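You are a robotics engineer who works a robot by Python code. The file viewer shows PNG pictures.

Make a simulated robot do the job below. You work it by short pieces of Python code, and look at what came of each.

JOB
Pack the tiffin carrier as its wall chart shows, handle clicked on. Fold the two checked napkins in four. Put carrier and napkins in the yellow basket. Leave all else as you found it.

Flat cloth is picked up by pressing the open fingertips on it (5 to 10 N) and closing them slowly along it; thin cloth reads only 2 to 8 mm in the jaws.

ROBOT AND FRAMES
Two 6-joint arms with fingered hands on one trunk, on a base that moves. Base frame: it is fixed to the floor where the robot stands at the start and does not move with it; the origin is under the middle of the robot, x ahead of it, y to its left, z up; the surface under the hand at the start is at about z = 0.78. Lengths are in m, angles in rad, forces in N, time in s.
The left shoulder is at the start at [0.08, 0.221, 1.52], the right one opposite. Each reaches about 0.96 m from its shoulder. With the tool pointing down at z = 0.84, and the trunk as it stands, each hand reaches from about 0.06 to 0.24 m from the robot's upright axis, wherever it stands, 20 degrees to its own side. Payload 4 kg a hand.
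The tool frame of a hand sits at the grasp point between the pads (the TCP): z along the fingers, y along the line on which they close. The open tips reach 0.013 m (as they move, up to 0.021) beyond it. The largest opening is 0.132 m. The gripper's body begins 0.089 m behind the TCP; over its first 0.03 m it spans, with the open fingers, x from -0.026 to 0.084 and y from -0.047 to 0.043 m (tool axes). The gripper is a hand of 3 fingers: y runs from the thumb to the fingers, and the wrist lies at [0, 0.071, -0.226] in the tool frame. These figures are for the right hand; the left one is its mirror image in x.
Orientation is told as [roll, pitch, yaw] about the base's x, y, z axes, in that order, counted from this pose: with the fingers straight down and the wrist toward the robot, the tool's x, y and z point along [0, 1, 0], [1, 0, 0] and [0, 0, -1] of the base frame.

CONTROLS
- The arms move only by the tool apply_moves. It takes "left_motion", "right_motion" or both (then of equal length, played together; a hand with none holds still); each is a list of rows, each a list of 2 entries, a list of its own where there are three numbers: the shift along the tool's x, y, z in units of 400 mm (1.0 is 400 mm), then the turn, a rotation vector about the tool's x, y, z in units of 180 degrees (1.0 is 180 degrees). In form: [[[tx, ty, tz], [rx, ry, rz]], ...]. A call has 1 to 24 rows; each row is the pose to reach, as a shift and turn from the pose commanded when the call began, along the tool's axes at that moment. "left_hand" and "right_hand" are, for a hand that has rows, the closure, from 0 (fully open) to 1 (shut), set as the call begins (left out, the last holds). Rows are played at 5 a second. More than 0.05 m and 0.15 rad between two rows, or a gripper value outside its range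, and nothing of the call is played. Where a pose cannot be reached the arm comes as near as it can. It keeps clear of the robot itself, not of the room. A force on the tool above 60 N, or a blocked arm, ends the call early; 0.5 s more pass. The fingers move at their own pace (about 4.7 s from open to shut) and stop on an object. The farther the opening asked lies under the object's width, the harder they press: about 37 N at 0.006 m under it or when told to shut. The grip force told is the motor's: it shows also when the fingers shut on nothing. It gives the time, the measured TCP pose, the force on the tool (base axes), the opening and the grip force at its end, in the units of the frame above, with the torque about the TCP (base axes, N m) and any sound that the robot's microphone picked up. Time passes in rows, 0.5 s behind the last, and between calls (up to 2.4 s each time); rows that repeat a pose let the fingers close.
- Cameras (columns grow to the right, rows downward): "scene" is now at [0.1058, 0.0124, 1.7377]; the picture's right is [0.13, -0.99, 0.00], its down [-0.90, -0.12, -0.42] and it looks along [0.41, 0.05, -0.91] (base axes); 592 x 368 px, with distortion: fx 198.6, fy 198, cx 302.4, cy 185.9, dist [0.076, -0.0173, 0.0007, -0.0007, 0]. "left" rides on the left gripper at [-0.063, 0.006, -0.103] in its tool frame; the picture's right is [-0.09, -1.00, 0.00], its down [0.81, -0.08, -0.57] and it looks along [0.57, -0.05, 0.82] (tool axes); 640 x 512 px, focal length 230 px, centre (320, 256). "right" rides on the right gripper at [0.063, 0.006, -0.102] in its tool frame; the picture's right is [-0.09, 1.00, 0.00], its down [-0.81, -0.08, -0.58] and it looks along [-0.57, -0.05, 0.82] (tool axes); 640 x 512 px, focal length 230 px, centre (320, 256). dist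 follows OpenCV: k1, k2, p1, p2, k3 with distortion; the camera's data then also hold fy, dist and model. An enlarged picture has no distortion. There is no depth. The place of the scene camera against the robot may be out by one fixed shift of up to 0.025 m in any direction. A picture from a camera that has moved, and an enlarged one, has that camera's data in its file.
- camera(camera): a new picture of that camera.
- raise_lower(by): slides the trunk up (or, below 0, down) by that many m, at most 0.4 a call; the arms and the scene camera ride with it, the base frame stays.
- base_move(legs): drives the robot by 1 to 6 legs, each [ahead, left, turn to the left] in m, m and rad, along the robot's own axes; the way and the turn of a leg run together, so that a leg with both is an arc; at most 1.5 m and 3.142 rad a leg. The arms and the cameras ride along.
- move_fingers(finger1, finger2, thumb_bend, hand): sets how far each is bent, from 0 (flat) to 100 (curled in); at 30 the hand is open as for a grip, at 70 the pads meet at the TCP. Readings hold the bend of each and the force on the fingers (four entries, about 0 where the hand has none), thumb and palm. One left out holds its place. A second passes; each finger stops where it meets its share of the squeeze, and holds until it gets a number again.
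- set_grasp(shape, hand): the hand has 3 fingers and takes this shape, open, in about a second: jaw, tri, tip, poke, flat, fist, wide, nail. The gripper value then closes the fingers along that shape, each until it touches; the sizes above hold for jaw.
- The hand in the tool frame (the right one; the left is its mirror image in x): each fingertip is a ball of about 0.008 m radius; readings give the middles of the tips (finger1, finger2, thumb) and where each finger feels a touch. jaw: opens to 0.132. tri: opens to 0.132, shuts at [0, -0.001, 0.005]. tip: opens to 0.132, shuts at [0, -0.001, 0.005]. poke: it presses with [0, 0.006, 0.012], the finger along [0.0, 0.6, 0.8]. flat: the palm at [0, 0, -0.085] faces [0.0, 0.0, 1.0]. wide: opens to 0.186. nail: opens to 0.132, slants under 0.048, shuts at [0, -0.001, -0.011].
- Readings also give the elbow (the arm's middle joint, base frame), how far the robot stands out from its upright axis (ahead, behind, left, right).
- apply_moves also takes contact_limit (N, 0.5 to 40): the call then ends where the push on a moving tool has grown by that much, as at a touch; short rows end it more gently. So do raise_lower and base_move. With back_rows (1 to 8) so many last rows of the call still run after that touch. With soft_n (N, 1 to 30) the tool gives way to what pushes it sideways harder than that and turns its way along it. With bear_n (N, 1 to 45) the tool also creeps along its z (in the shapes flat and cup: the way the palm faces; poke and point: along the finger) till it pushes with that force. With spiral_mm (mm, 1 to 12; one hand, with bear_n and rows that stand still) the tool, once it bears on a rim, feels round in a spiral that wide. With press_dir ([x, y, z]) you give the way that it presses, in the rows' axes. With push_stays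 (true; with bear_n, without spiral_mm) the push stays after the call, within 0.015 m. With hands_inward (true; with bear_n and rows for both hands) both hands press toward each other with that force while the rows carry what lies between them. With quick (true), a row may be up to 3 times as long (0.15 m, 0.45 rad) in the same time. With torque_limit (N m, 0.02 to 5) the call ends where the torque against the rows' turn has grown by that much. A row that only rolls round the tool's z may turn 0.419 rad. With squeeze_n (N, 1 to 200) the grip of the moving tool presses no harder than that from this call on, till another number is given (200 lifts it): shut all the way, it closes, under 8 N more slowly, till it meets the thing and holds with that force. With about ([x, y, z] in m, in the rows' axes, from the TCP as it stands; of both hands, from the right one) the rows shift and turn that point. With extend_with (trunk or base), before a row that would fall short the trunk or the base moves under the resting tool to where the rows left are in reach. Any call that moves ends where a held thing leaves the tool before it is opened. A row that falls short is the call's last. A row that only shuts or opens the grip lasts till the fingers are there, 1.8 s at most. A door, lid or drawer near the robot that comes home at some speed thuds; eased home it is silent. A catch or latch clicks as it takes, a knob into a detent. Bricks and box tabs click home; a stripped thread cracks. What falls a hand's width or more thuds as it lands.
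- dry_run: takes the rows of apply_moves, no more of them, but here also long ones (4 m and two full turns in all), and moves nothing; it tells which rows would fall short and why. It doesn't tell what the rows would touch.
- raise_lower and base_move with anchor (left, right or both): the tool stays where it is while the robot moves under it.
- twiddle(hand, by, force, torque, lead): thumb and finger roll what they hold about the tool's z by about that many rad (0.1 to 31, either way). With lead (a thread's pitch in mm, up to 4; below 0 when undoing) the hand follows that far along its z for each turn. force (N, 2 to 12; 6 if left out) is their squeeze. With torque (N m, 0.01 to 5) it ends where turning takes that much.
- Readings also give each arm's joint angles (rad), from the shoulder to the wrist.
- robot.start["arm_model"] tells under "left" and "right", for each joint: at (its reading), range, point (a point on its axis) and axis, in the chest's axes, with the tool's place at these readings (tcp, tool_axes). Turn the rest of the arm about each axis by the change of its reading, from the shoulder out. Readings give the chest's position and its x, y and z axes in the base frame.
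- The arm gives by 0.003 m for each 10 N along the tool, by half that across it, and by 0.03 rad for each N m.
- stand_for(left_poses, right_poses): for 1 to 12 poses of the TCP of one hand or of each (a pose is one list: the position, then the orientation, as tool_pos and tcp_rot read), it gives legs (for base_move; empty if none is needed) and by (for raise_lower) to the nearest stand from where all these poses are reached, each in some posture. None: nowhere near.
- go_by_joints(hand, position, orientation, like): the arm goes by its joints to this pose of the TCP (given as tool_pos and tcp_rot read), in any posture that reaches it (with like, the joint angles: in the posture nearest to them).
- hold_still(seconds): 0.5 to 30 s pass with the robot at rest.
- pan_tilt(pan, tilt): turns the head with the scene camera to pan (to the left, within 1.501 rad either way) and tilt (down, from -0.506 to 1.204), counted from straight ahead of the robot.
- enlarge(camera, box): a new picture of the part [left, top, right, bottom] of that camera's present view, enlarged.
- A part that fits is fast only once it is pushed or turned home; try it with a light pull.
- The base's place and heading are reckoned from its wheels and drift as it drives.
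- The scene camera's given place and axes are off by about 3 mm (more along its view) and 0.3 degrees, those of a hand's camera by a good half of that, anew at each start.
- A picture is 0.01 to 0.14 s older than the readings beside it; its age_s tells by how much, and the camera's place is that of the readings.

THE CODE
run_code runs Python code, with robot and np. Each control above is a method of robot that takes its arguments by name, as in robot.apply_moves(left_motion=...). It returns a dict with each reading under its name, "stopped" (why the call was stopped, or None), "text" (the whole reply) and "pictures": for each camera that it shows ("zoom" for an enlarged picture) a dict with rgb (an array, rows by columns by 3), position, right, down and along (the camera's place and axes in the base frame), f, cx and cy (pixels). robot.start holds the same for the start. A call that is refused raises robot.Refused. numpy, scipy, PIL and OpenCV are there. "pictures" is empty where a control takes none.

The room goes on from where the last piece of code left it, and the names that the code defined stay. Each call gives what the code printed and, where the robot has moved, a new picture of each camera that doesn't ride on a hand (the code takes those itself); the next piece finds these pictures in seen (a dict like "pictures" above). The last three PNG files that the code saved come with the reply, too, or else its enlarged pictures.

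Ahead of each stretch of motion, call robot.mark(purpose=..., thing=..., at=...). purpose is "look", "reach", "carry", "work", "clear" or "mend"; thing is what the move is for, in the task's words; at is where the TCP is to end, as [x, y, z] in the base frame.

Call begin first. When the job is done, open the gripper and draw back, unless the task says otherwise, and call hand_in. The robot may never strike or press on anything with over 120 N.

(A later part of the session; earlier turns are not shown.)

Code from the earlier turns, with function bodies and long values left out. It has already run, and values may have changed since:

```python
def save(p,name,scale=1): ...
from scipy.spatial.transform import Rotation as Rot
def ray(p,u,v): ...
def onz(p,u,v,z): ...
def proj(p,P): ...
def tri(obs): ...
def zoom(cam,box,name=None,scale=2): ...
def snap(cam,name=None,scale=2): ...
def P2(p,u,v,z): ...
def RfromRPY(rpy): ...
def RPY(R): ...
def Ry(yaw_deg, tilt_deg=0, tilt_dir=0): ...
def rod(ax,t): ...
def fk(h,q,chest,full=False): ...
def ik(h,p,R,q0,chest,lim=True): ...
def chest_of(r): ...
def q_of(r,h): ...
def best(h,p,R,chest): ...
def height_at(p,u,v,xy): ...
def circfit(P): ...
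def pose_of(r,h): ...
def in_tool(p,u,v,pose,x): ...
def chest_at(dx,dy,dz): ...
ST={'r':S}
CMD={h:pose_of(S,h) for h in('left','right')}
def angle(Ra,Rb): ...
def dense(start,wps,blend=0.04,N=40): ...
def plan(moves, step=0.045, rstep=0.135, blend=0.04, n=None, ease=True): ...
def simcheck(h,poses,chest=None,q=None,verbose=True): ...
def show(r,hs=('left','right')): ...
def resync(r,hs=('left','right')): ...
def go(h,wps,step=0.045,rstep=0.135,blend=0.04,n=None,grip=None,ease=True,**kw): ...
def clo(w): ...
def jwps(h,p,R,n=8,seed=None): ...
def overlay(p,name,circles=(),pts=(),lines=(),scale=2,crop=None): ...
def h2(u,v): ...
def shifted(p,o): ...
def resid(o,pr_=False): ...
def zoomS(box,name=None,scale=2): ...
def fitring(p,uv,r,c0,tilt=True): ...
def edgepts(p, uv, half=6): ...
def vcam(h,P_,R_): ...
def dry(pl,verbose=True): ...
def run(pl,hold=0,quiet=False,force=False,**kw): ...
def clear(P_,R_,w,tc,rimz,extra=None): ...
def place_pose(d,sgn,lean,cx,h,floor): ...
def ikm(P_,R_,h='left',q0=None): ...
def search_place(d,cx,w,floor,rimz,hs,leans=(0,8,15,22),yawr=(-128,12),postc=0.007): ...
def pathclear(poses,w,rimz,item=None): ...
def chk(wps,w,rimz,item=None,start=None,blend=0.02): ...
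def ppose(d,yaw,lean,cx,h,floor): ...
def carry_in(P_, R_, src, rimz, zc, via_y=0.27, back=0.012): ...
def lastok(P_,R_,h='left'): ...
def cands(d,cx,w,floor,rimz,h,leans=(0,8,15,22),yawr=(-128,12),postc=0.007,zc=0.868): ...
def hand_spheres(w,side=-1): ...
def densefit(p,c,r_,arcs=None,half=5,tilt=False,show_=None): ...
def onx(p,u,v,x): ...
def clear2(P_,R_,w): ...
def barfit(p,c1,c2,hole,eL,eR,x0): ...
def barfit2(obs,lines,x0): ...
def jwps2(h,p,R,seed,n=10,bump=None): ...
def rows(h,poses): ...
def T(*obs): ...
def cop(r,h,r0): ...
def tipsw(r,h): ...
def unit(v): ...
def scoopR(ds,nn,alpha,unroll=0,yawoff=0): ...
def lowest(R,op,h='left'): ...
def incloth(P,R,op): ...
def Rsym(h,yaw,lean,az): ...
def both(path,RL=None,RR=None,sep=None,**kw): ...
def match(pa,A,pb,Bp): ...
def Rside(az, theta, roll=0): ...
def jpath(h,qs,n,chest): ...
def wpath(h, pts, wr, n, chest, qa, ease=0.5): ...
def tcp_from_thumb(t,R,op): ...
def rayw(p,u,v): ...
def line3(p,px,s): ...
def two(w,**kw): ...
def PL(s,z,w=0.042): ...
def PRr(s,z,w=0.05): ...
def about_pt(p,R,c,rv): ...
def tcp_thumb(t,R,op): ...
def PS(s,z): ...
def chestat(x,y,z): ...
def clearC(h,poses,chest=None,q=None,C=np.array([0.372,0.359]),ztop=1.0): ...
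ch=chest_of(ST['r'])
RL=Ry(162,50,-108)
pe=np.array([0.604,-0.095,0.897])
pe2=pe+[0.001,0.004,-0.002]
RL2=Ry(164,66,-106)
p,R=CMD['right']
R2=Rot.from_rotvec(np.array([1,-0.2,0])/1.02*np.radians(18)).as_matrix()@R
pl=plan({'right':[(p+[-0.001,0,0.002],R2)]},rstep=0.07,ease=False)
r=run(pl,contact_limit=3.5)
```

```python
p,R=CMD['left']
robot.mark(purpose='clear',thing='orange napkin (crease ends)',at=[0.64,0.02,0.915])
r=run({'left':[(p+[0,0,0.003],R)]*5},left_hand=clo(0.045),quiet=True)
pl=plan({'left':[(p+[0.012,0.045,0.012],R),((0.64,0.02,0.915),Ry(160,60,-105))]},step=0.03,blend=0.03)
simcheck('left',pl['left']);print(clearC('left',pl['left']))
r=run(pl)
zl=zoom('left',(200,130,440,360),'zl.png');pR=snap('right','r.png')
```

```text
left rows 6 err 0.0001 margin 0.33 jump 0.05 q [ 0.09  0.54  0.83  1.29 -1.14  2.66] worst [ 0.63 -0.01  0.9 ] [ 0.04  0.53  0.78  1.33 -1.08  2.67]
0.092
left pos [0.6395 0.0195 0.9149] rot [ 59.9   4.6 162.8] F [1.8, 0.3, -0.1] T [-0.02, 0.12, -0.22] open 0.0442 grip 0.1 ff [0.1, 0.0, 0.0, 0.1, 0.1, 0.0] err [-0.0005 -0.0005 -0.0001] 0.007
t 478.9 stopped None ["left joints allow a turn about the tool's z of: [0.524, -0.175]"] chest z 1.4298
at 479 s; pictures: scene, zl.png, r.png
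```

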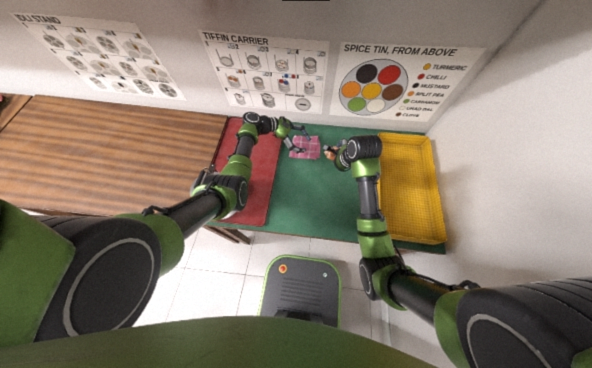

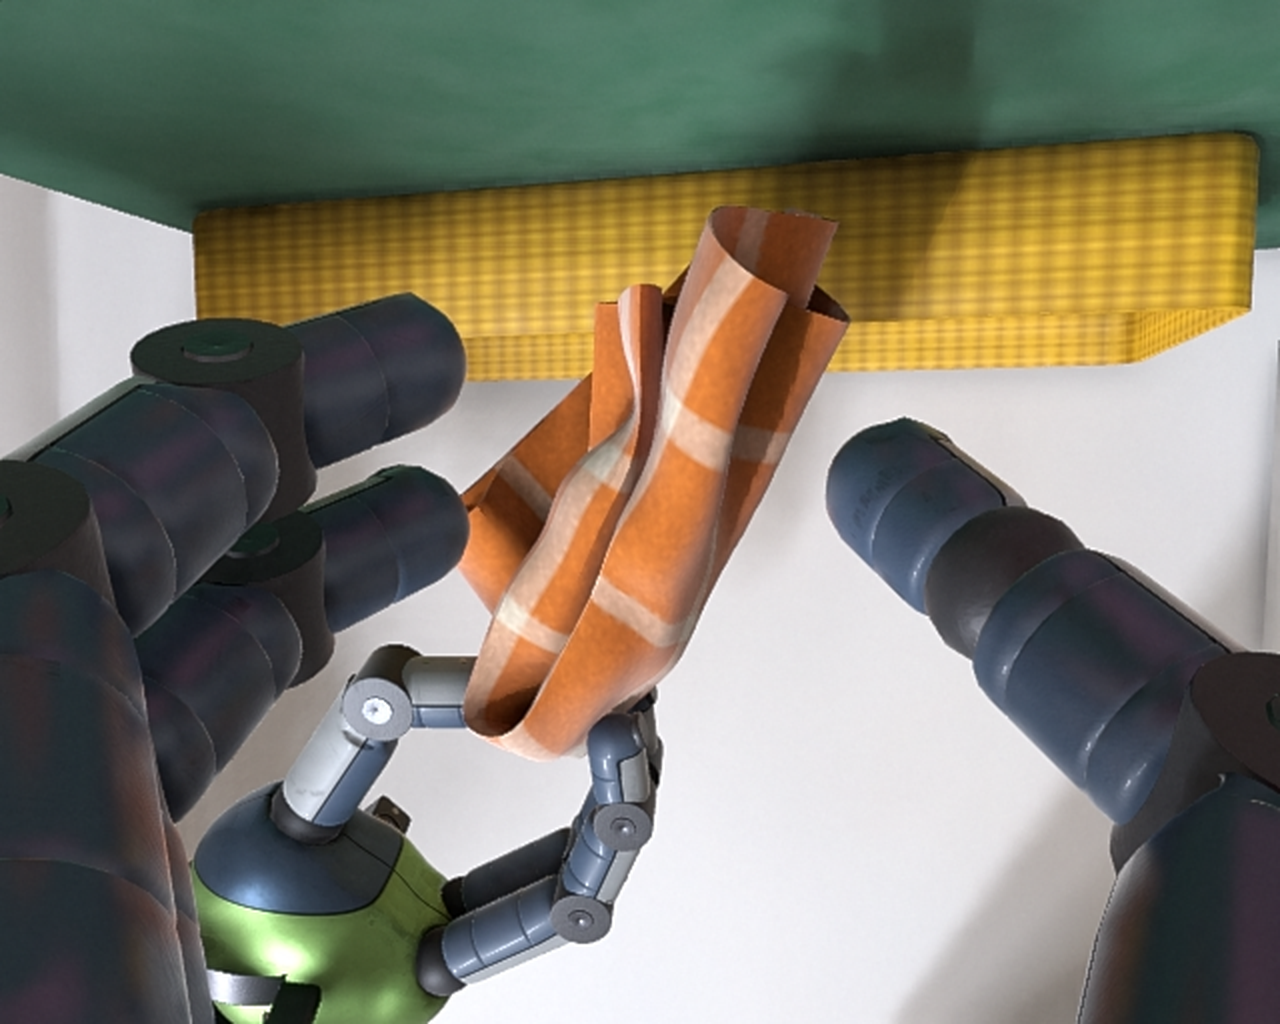

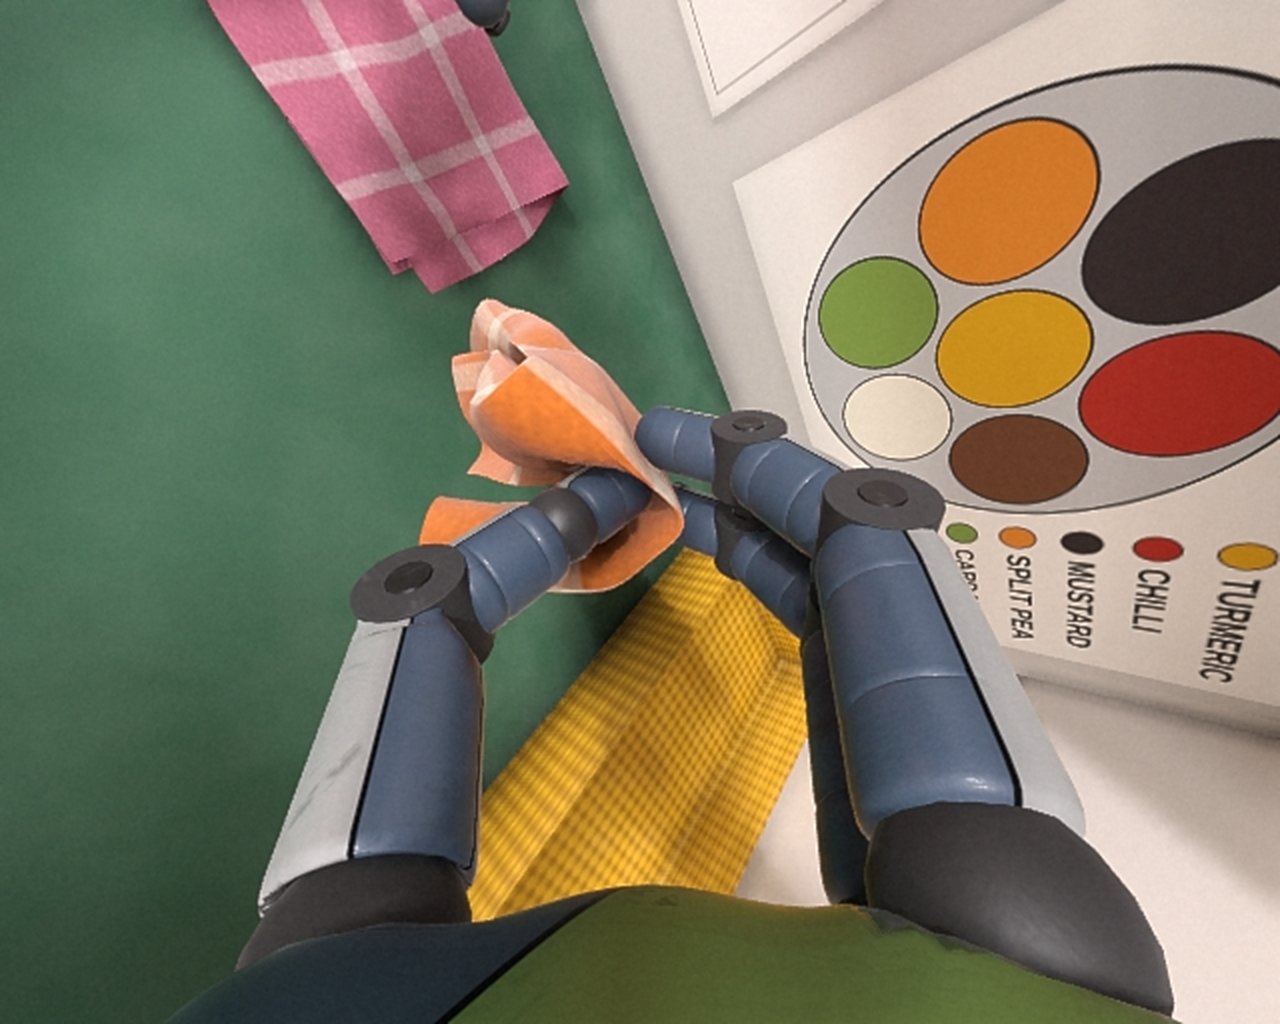

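```python
pl=plan({'right':[((0.63,-0.22,1.01),Ry(-90,30,0)),((0.70,-0.40,1.015),Ry(-165,18,0)),((0.725,-0.452,0.945),Ry(-180,20,0))]},step=0.035,rstep=0.125,blend=0.06)
q,e,m=simcheck('right',pl['right'])
simcheck('right',[((0.70,-0.452,0.87),Ry(-180,30,0)),((0.65,-0.452,0.81),Ry(-180,45,0))],q=q)
for l in (30,45,55): print(l,lowest(Ry(-180,l,0),0.006,'right'),lowest(Ry(-180,l,0),0.03,'right'))
ch=chest_of(ST['r']);ch2=(ch[0]+[0.125,0.04,0],ch[1])
for pw,Rw in [((0.62,0.24,0.93),Ry(160,45,-105)),((0.62,0.24,0.95),Ry(140,30,-100)),((0.63,0.27,0.93),Ry(100,18,-90)),((0.62,0.30,0.97),Ry(150,40,-100))]:
    plL=plan({'left':[(pw,Rw)]});q,e,m=simcheck('left',plL['left'])
    print(clearC('left',plL['left']),[clearC('left',[(np.array(pw)+d,Rw)],(ch[0]+d,ch[1]),q) for d in (np.array([0.06,0.02,0]),np.array([0.125,0.04,0]))],fk('left',q,ch,True)[2][2:].round(2).tolist())
```

```text
right rows 25 err 0.0000 margin 0.27 jump 0.12 q [ 0.36  0.45  1.3   0.44 -0.78  2.63] worst [ 0.6  -0.14  0.98] [-0.2   0.11  1.91  0.32 -1.74  0.67]
Traceback (most recent call last):
  File "code291", line 3, in <module>
    simcheck('right',[((0.70,-0.452,0.87),Ry(-180,30,0)),((0.65,-0.452,0.81),Ry(-180,45,0))],q=q)
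    ~~~~~~~~^^^^^^^^^^^^^^^^^^^^^^^^^^^^^^^^^^^^^^^^^^^^^^^^^^^^^^^^^^^^^^^^^^^^^^^^^^^^^^^^^^^^^
  File "code11", line 53, in simcheck
    if verbose: print(h,'rows',len(poses),'err %.4f margin %.2f jump %.2f'%(me,mm,mj),'q',q.round(2),'worst',worst[0].round(2),worst[1].round(2))
                                                                                                             ^^^^^^^^^^^^^^
AttributeError: 'tuple' object has no attribute 'round'. Did you mean: 'count'?
at 479 s; pictures: none, as the robot has not moved
```

```python
A=np.array
simcheck('right',[(A((0.70,-0.452,0.87)),Ry(-180,30,0)),(A((0.65,-0.452,0.81)),Ry(-180,45,0))],q=q)
for l in (20,30,45): 
    qq,e,m=ik('right',A((0.65,-0.452,0.81)),Ry(-180,l,0),q,ch);print(l,'%.3f %.2f'%(e,m),qq.round(2),{k:float(v) for k,v in lowest(Ry(-180,l,0),0.006,'right').items()},{k:float(v) for k,v in lowest(Ry(-180,l,0),0.03,'right').items()})
ch=chest_of(ST['r']);ch2=(ch[0]+[0.125,0.04,0],ch[1])
for pw,Rw in [((0.62,0.24,0.93),Ry(160,45,-105)),((0.62,0.24,0.95),Ry(140,30,-100)),((0.63,0.27,0.93),Ry(100,18,-90)),((0.62,0.30,0.97),Ry(150,40,-100))]:
    plL=plan({'left':[(pw,Rw)]});q,e,m=simcheck('left',plL['left'])
    print(clearC('left',plL['left']),[clearC('left',[(np.array(pw)+d,Rw)],(ch[0]+d,ch[1]),q) for d in (np.array([0.06,0.02,0]),np.array([0.125,0.04,0]))],fk('left',q,ch,True)[2][2:].round(2).tolist())
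```

```text
right rows 2 err 0.0000 margin 0.82 jump 1.14 q [ 0.48  0.17  1.07  1.99 -0.52  1.05] worst [ 0.7  -0.45  0.87] [ 0.4   0.31  1.22  0.87 -0.49  2.19]
20 0.000 0.72 [ 0.41  0.27  1.17  0.72 -0.55  2.28] {'tip': -0.0181, 'dip': -0.0111, 'pip': 0.0053, 'thumb': -0.0093, 'tdip': 0.0116, 'tpip': 0.0395, 'cam': 0.0734} {'tip': -0.0222, 'dip': -0.0152, 'pip': 0.0012, 'thumb': -0.0052, 'tdip': 0.0157, 'tpip': 0.0436, 'cam': 0.0734}
30 0.000 1.13 [ 0.44  0.21  1.17  1.15 -0.45  1.87] {'tip': -0.0196, 'dip': -0.0167, 'pip': -0.0046, 'thumb': -0.0072, 'tdip': 0.0149, 'tpip': 0.0439, 'cam': 0.0621} {'tip': -0.0256, 'dip': -0.0227, 'pip': -0.0106, 'thumb': -0.0012, 'tdip': 0.0209, 'tpip': 0.0499, 'cam': 0.0621}
45 0.000 0.87 [ 0.48  0.17  1.07  1.99 -0.53  1.05] {'tip': -0.0212, 'dip': -0.0248, 'pip': -0.0197, 'thumb': -0.0042, 'tdip': 0.0183, 'tpip': 0.0472, 'cam': 0.0417} {'tip': -0.0297, 'dip': -0.0333, 'pip': -0.0282, 'thumb': 0.0043, 'tdip': 0.0268, 'tpip': 0.0557, 'cam': 0.0417}
left rows 6 err 0.0000 margin 0.33 jump 0.07 q [ 0.43  0.56  0.97  1.05 -1.43  2.57] worst [0.63 0.09 0.92] [ 0.2   0.52  0.93  1.19 -1.25  2.67]
0.073 [np.float64(0.092), np.float64(0.103)] [[0.28, 0.27, 1.13], [0.38, 0.32, 1.09], [0.59, 0.42, 1.09], [0.63, 0.37, 1.05]]
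left rows 6 err 0.0000 margin 0.36 jump 0.10 q [ 0.4   0.49  1.22  1.03 -1.53  2.28] worst [0.64 0.05 0.92] [ 0.13  0.52  0.9   1.24 -1.19  2.64]
0.08 [np.float64(0.095), np.float64(0.101)] [[0.27, 0.26, 1.12], [0.37, 0.3, 1.1], [0.58, 0.39, 1.13], [0.62, 0.34, 1.09]]
left rows 11 err 0.0000 margin 0.19 jump 0.12 q [ 0.4   0.61  1.    1.   -1.82  1.53] worst [0.63 0.27 0.93] [ 0.4   0.61  1.    1.   -1.82  1.53]
0.09 [np.float64(0.113), np.float64(0.128)] [[0.3, 0.27, 1.15], [0.4, 0.32, 1.11], [0.62, 0.41, 1.12], [0.63, 0.35, 1.09]]
left rows 8 err 0.0000 margin 0.34 jump 0.07 q [ 0.52  0.61  1.02  1.11 -1.56  2.39] worst [0.64 0.04 0.92] [ 0.13  0.53  0.88  1.26 -1.18  2.66]
0.076 [np.float64(0.113), np.float64(0.123)] [[0.29, 0.3, 1.14], [0.38, 0.36, 1.11], [0.58, 0.47, 1.13], [0.62, 0.42, 1.1]]
at 479 s; pictures: none, as the robot has not moved
```

```python
Rw=Ry(110,22,-90)
pl=plan({'right':[((0.63,-0.22,1.01),Ry(-90,30,0)),((0.70,-0.41,1.015),Ry(-168,18,0)),((0.722,-0.452,0.955),Ry(-180,20,0))],
         'left':[((0.66,0.12,0.96),Ry(135,35,-100)),((0.625,0.29,0.95),Rw)]},step=0.035,rstep=0.135,blend=0.06)
simcheck('right',pl['right']);q,e,m=simcheck('left',pl['left']);cl=clearC('left',pl['left']);print(cl,len(pl['left']))
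assert cl>0.088
robot.mark(purpose='carry',thing='orange napkin',at=[0.722,-0.452,0.955])
r=run(pl)
pR=snap('right','r.png');zs=zoomS((355,115,455,215),'zs.png');zl=zoom('left',(480,150,640,330),'zl.png')
```

```text
right rows 23 err 0.0000 margin 0.27 jump 0.13 q [ 0.36  0.45  1.34  0.43 -0.81  2.65] worst [ 0.6  -0.14  0.98] [-0.2   0.11  1.91  0.32 -1.74  0.68]
left rows 23 err 0.0002 margin 0.22 jump 0.06 q [ 0.45  0.6   1.06  1.07 -1.79  1.7 ] worst [0.62 0.29 0.95] [ 0.45  0.6   1.06  1.07 -1.79  1.7 ]
0.092 23
right pos [ 0.7211 -0.4518  0.9575] rot [   0.4   20.3 -179.9] F [0.5, -0.9, 0.3] T [0.07, 0.16, 0.08] open 0.0052 grip 19.9 ff [0.1, 0.0, 0.0, 0.0, 0.0, 0.0] err [-0.0009  0.0002  0.0025] 0.008
left pos [0.6235 0.2894 0.9508] rot [  7.4  20.6 111.6] F [0.1, -0.2, 0.3] T [0.06, 0.01, 0.0] open 0.0442 grip 0.1 ff [0.1, 0.1, 0.1, 0.0, 0.0, 0.1] err [-0.0015 -0.0006  0.0008] 0.010
t 484.7 stopped None ["left joints allow a turn about the tool's z of: [0.349, -1.222]", "right joints allow a turn about the tool's z of: [0.175, -5.76]"] chest z 1.4298
at 485 s; pictures: scene, r.png, zs.png, zl.png
```

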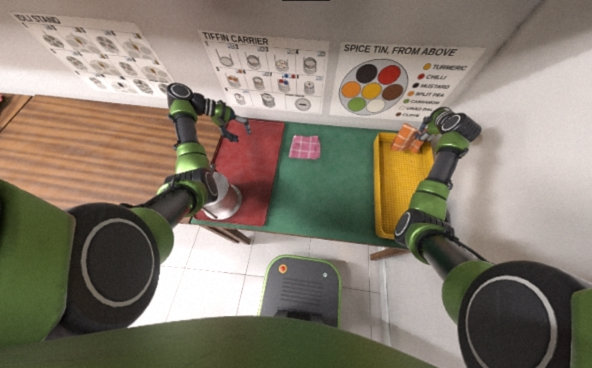

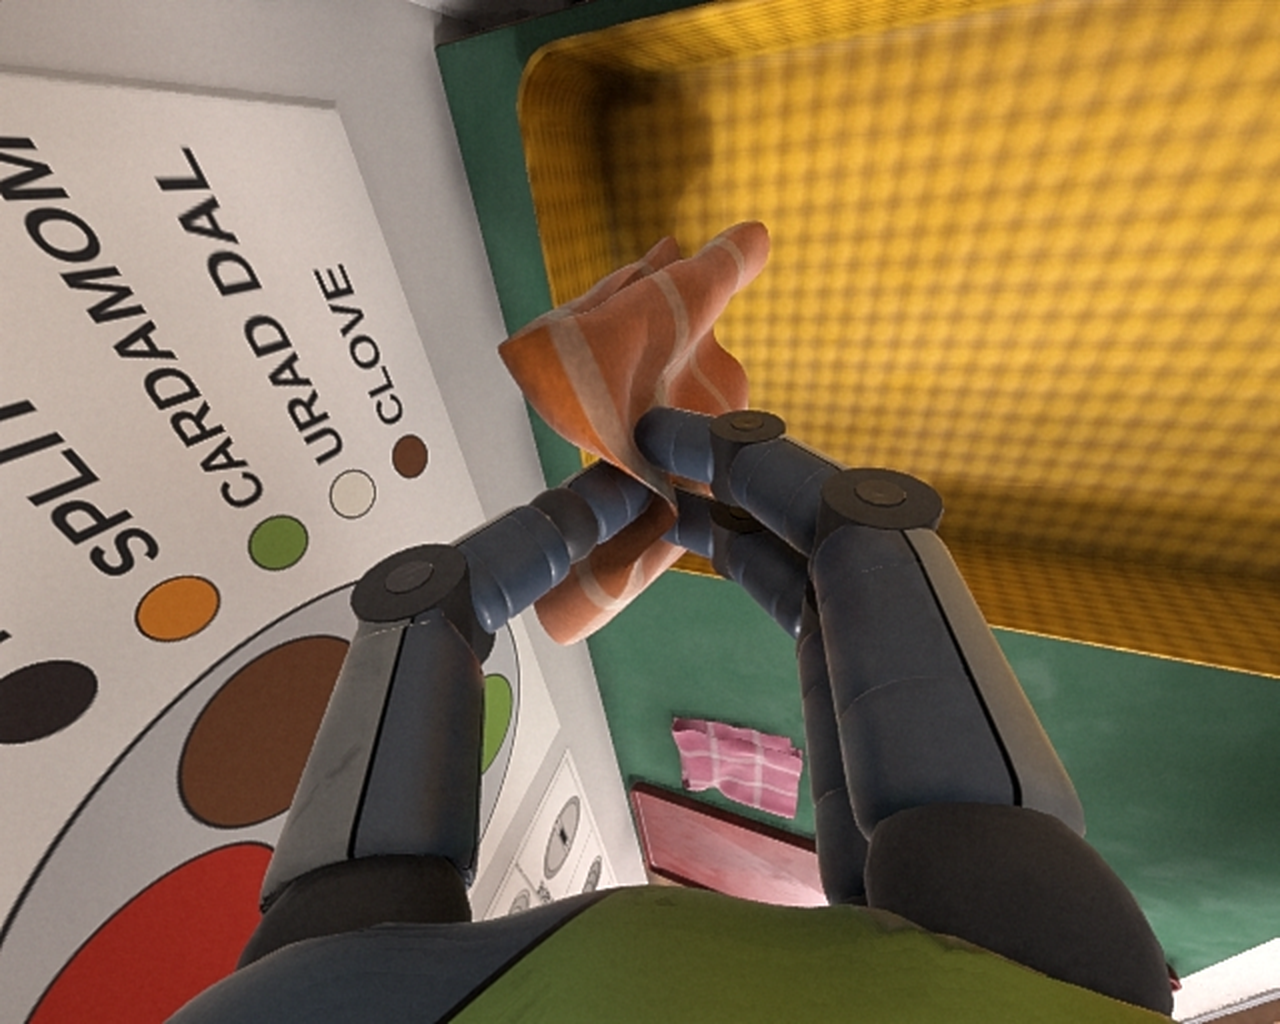

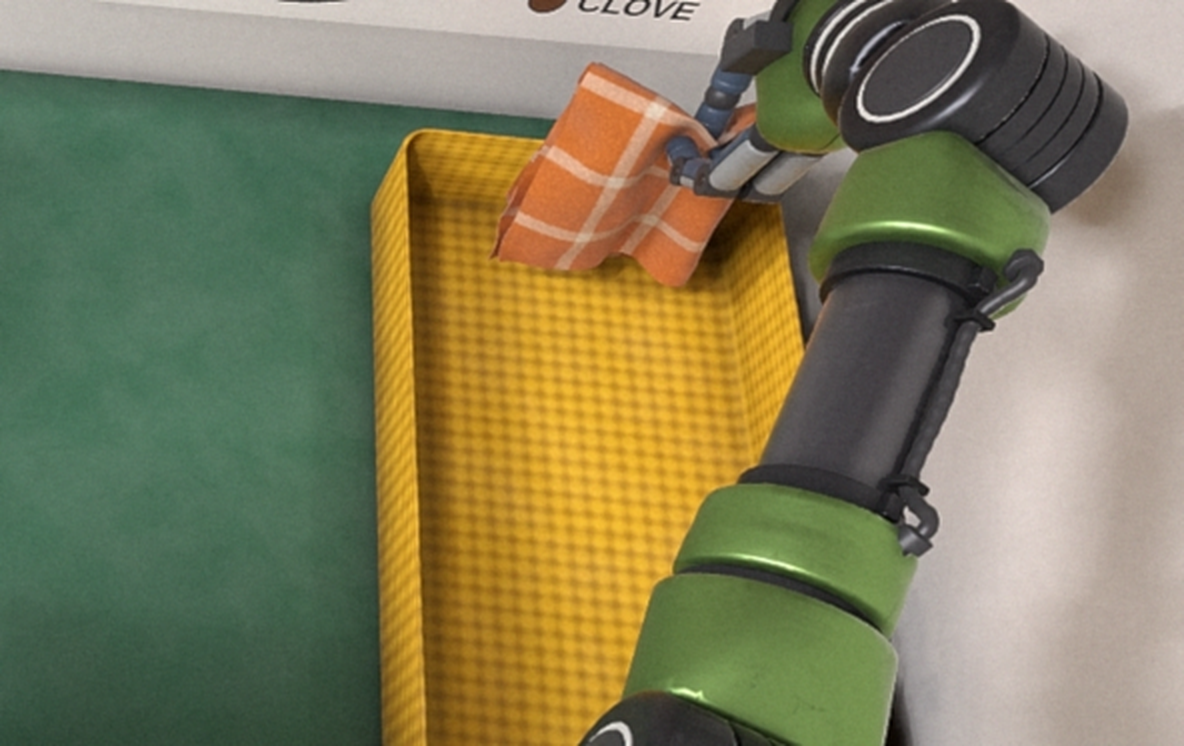

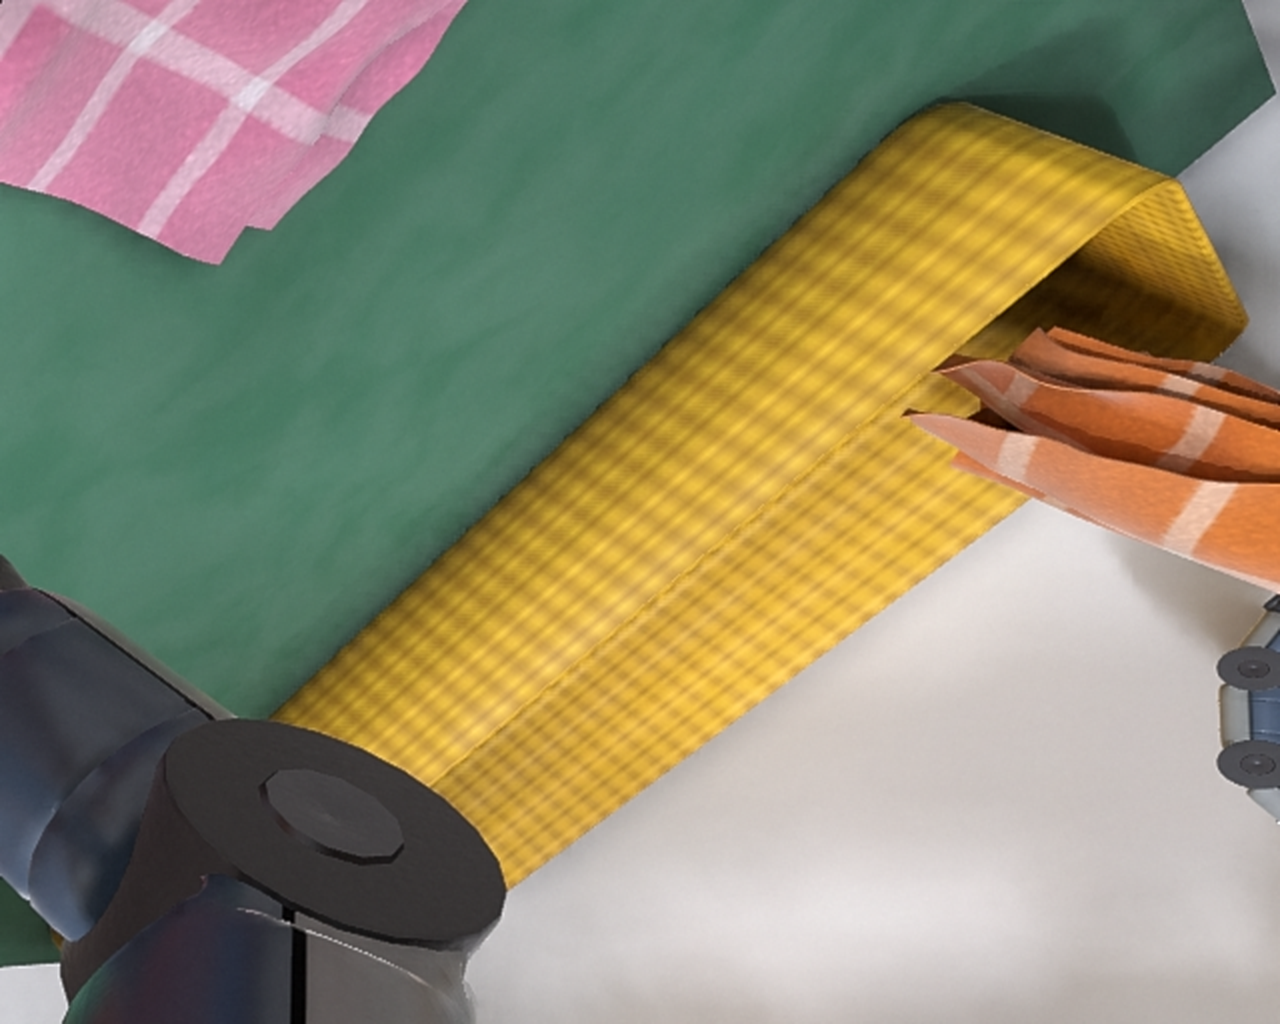

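```python
print('crease corner',T((zs,680,286),(pR,755,223)))
print('open corner',T((zs,497,256),(zl,903,414)),T((zs,492,258),(zl,932,371)))
print('spine near end',T((zs,592,64),(pR,562,644)))
print('far wall floor',[P2(zs,u,v,0.785).round(3) for u,v in [(450,198),(420,400),(735,300),(760,420)]],[P2(pR,u,v,0.785).round(3) for u,v in [(610,150),(625,250),(800,50),(1000,540)]])
print('rim',[P2(zs,u,v,0.852).round(3) for u,v in [(480,133),(410,300),(795,290)]],[P2(pR,u,v,0.852).round(3) for u,v in [(528,180),(550,300),(700,5),(1100,645)]])
```

```text
crease corner (array([ 0.7136, -0.4996,  0.8314]), [0.0001, 0.0001])
open corner (array([ 0.7159, -0.3817,  0.8372]), [0.001, 0.001]) (array([ 0.7286, -0.3849,  0.8273]), [0.0047, 0.0047])
spine near end (array([ 0.7557, -0.3861,  0.9677]), [0.0025, 0.0025])
far wall floor [array([ 0.802, -0.374,  0.785]), array([ 0.636, -0.349,  0.785]), array([ 0.742, -0.562,  0.785]), array([ 0.65 , -0.567,  0.785])] [array([ 0.793, -0.532,  0.785]), array([ 0.79 , -0.489,  0.785]), array([ 0.706, -0.555,  0.785]), array([ 0.57 , -0.328,  0.785])]
rim [array([ 0.803, -0.37 ,  0.852]), array([ 0.665, -0.321,  0.852]), array([ 0.704, -0.559,  0.852])] [array([ 0.802, -0.522,  0.852]), array([ 0.802, -0.477,  0.852]), array([ 0.73 , -0.559,  0.852]), array([ 0.544, -0.322,  0.852])]
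at 485 s; pictures: none, as the robot has not moved
```

```python
Y=-0.452
pl=plan({'right':[((0.757,Y,0.922),Ry(-180,36,0)),((0.728,Y,0.878),Ry(-180,44,0))]},step=0.013,rstep=0.06,blend=0.02)
simcheck('right',pl['right'])
robot.mark(purpose='carry',thing='orange napkin',at=[0.66,Y,0.816])
r=run(pl)
pR=snap('right','r.png');zs=zoomS((355,115,455,215),'zs.png')
```

```text
right rows 10 err 0.0001 margin 0.38 jump 0.19 q [ 0.4   0.32  1.09  1.69 -0.4   1.39] worst [ 0.73 -0.45  0.95] [ 0.36  0.44  1.33  0.46 -0.76  2.62]
right pos [ 0.727  -0.4522  0.8806] rot [   0.2   44.2 -179.7] F [1.3, -1.8, 0.6] T [0.09, 0.3, 0.28] open 0.0036 grip 20.4 ff [0.1, 0.1, 0.1, 0.1, 0.0, 0.0] err [-0.001  -0.0002  0.0026] 0.005
t 487.7 stopped None ["right joints allow a turn about the tool's z of: [0.349, -5.585]"] chest z 1.4298
at 488 s; pictures: scene, r.png, zs.png
```

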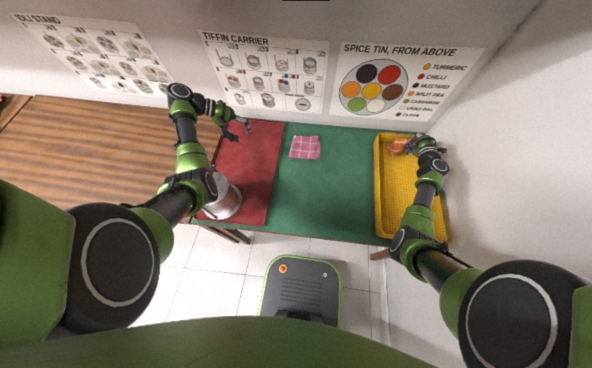

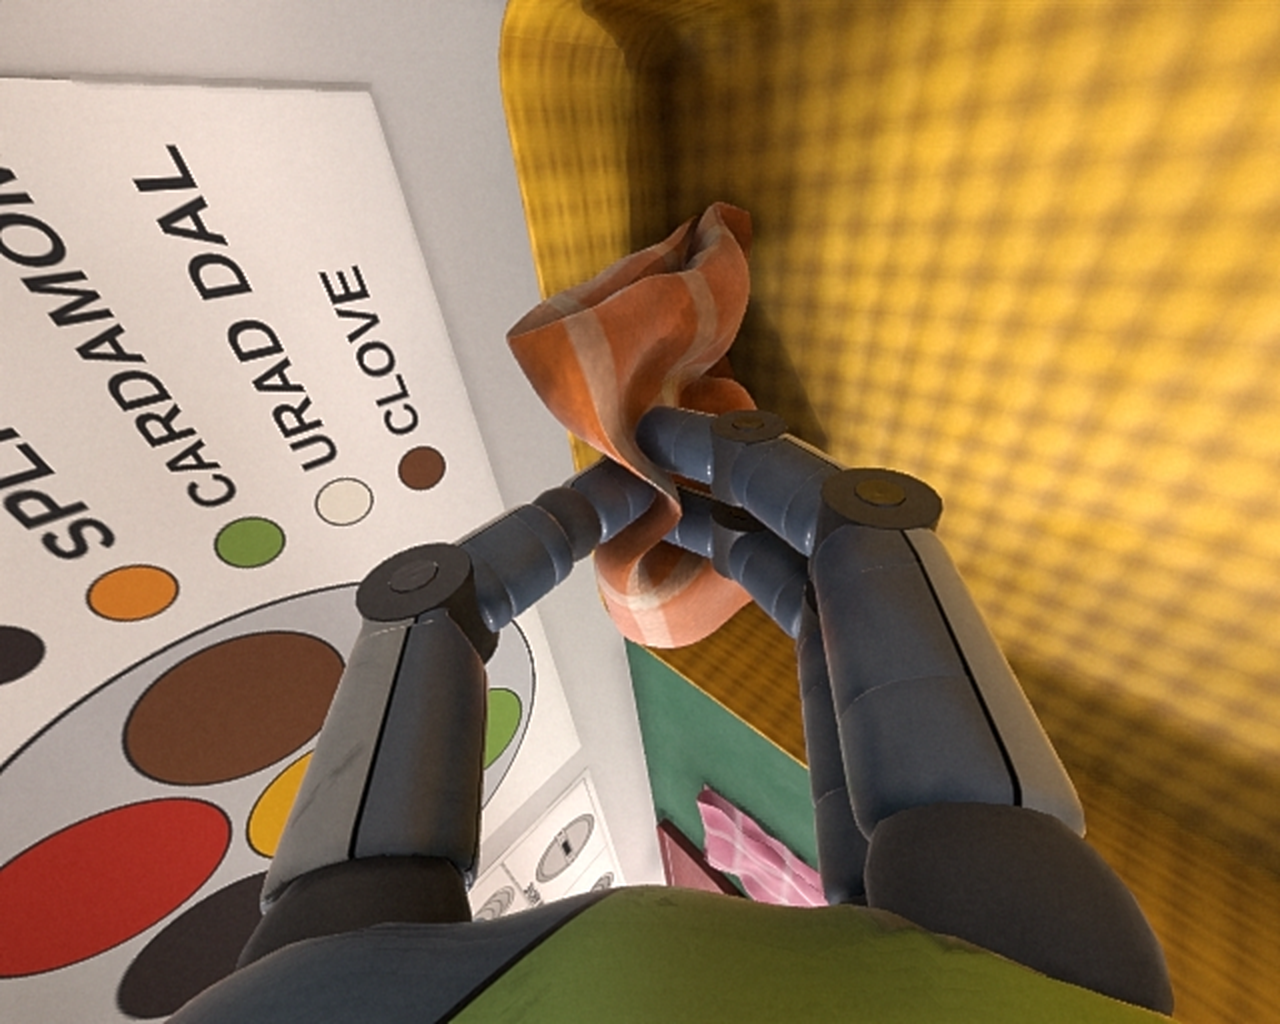

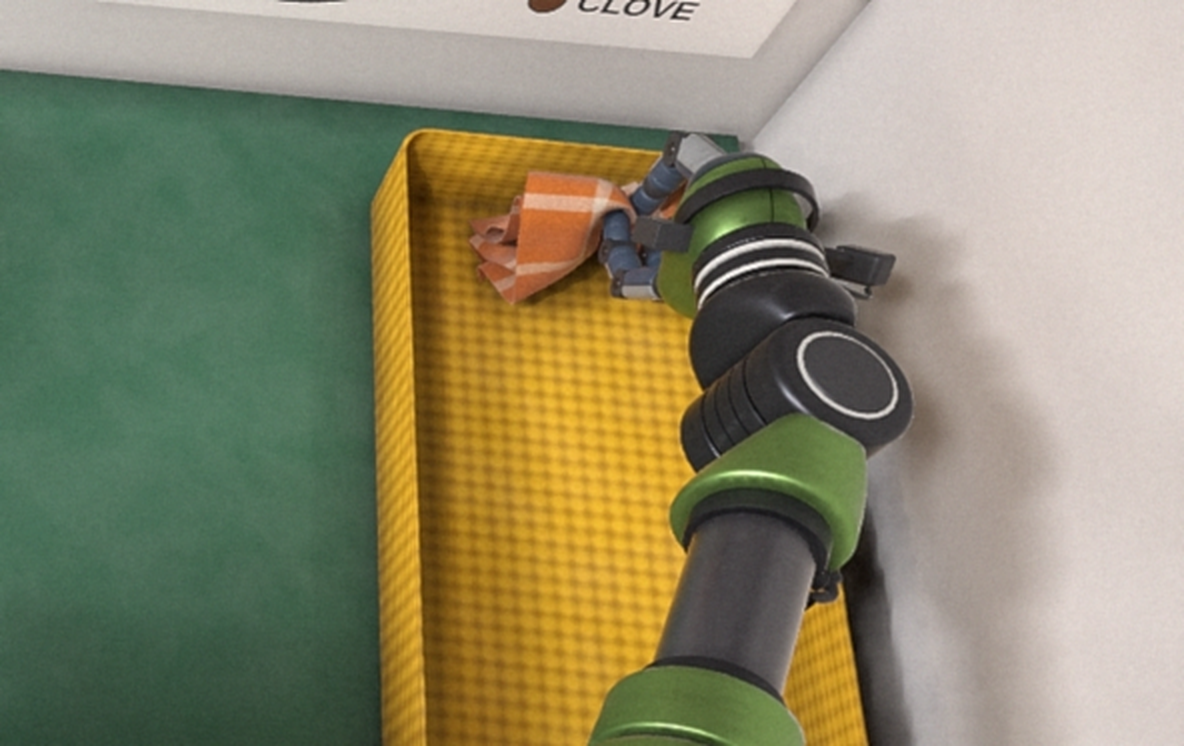

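```python
zs=zoomS((378,132,428,164),'zs.png');zr=zoom('right',(230,70,450,340),'zr.png');zl=zoom('left',(550,160,640,260),'zl.png')
```

```text
at 488 s; pictures: zs.png, zr.png, zl.png
```

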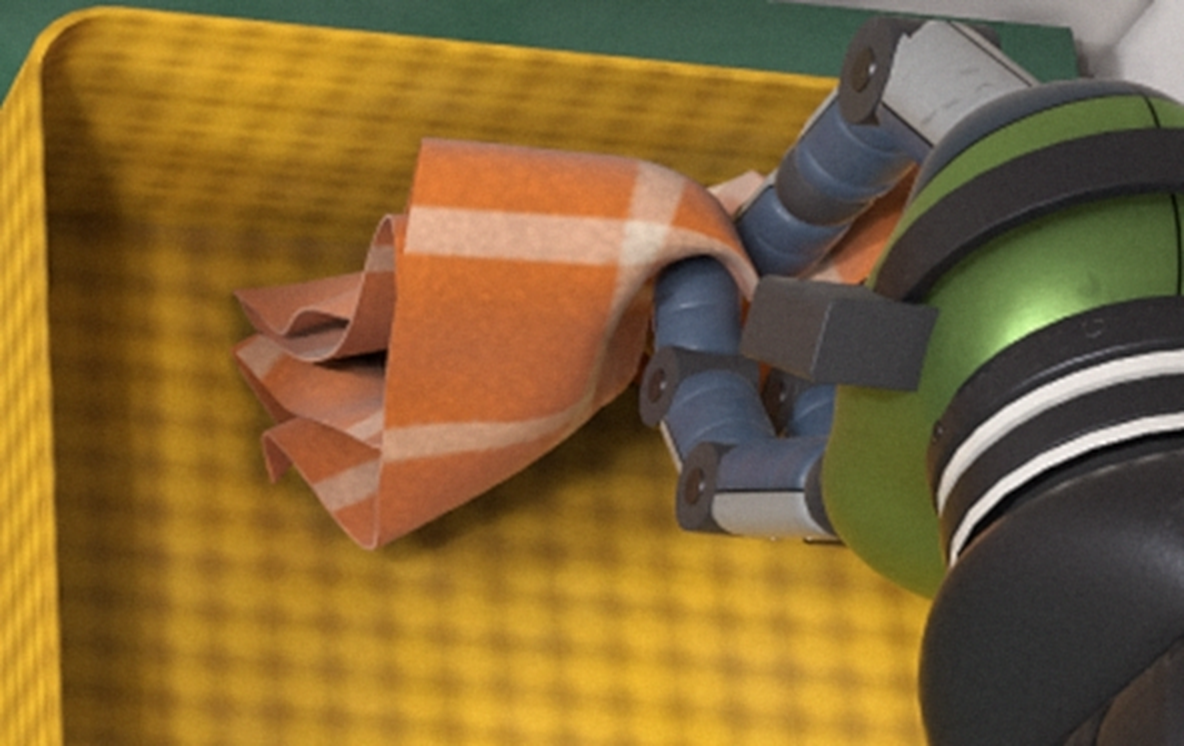

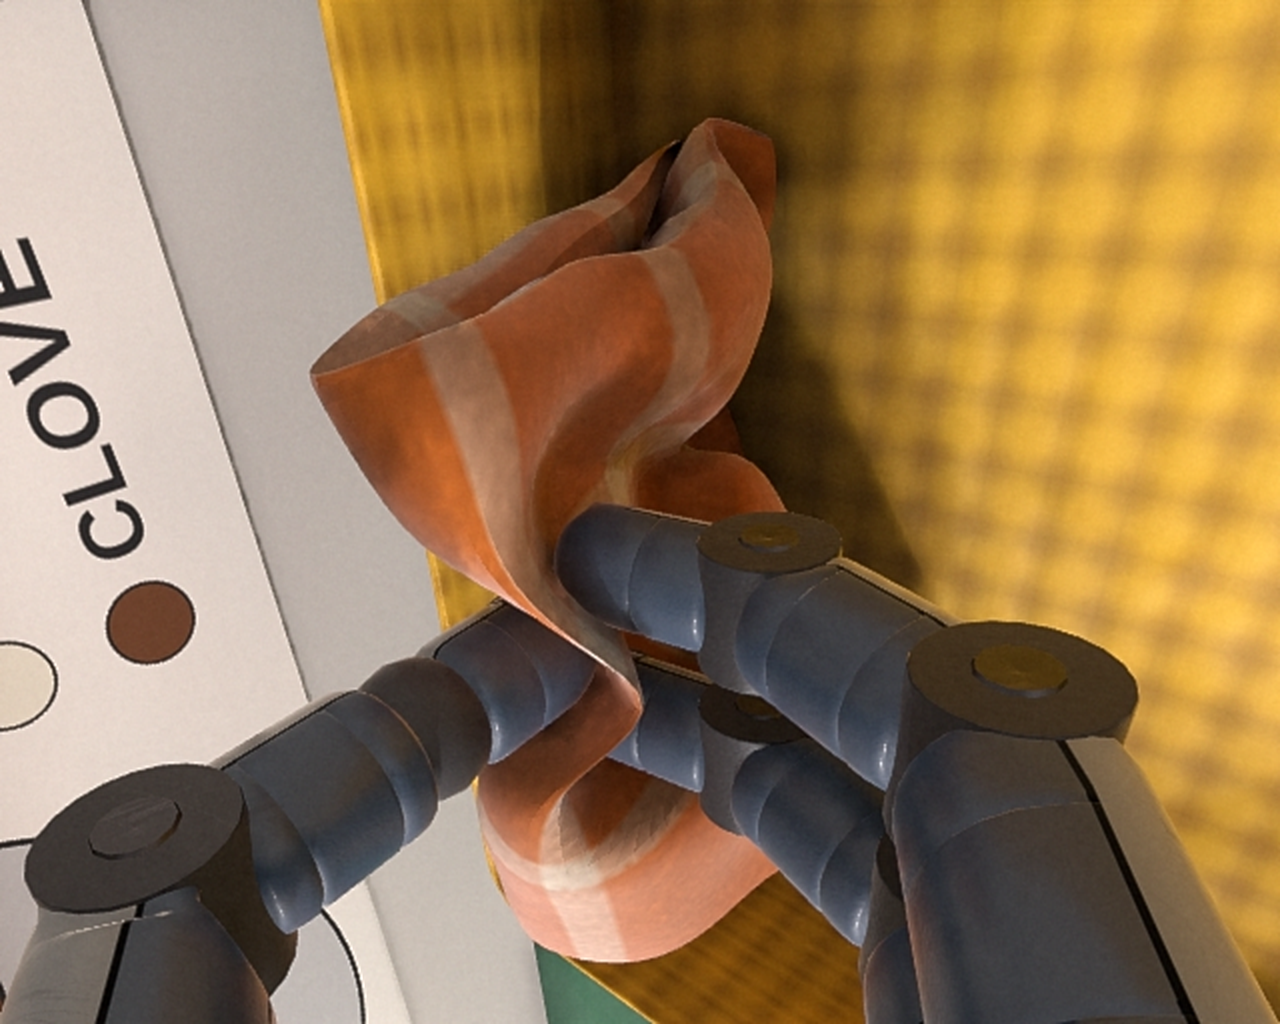

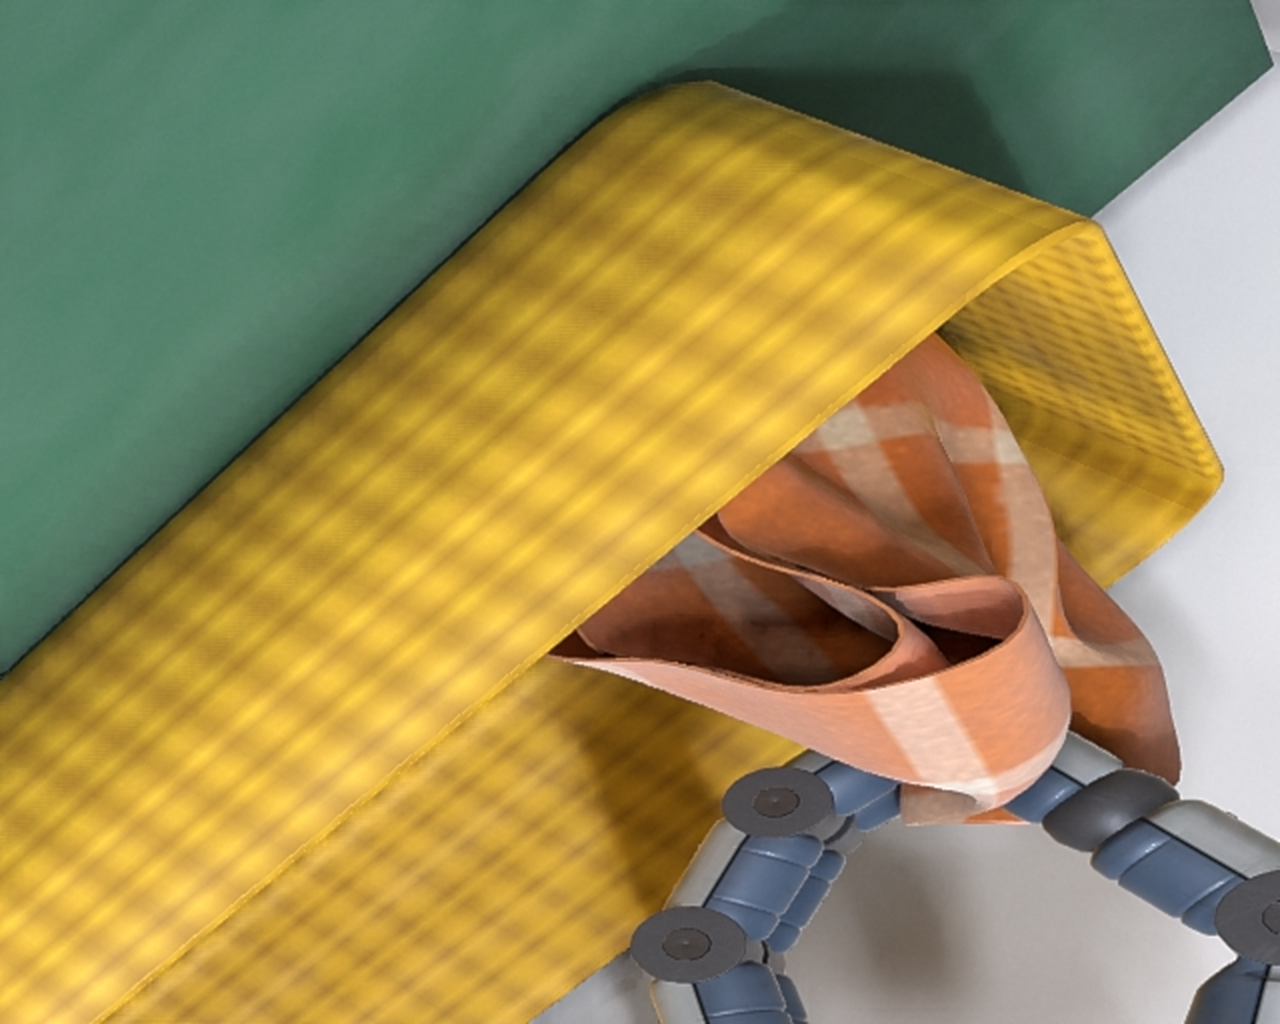

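```python
print([P2(zs,u,v,0.786).round(3) for u,v in [(235,292),(235,348),(275,480)]],[P2(zr,u,v,0.786).round(3) for u,v in [(712,120),(770,140)]])
pl=plan({'right':[((0.70,Y,0.884),Ry(-180,46,0)),((0.672,Y,0.872),Ry(-180,48,0))]},step=0.012,rstep=0.06,blend=0.02)
r=run(pl)
zs=zoomS((378,132,438,172),'zs.png');zr=zoom('right',(200,70,450,340),'zr.png')
```

```text
[array([ 0.783, -0.386,  0.786]), array([ 0.768, -0.386,  0.786]), array([ 0.734, -0.393,  0.786])] [array([ 0.772, -0.508,  0.786]), array([ 0.759, -0.505,  0.786])]
right pos [ 0.6711 -0.4517  0.874 ] rot [   0.2   48.  -179.7] F [1.4, -2.1, 0.3] T [0.11, 0.28, 0.29] open 0.0036 grip 20.5 ff [0.0, 0.0, 0.1, 0.0, 0.0, 0.0] err [-0.0009  0.0003  0.002 ] 0.004
t 489.5 stopped None ["right joints allow a turn about the tool's z of: [2.443, -6.283]"] chest z 1.4298
at 490 s; pictures: scene, zs.png, zr.png
```

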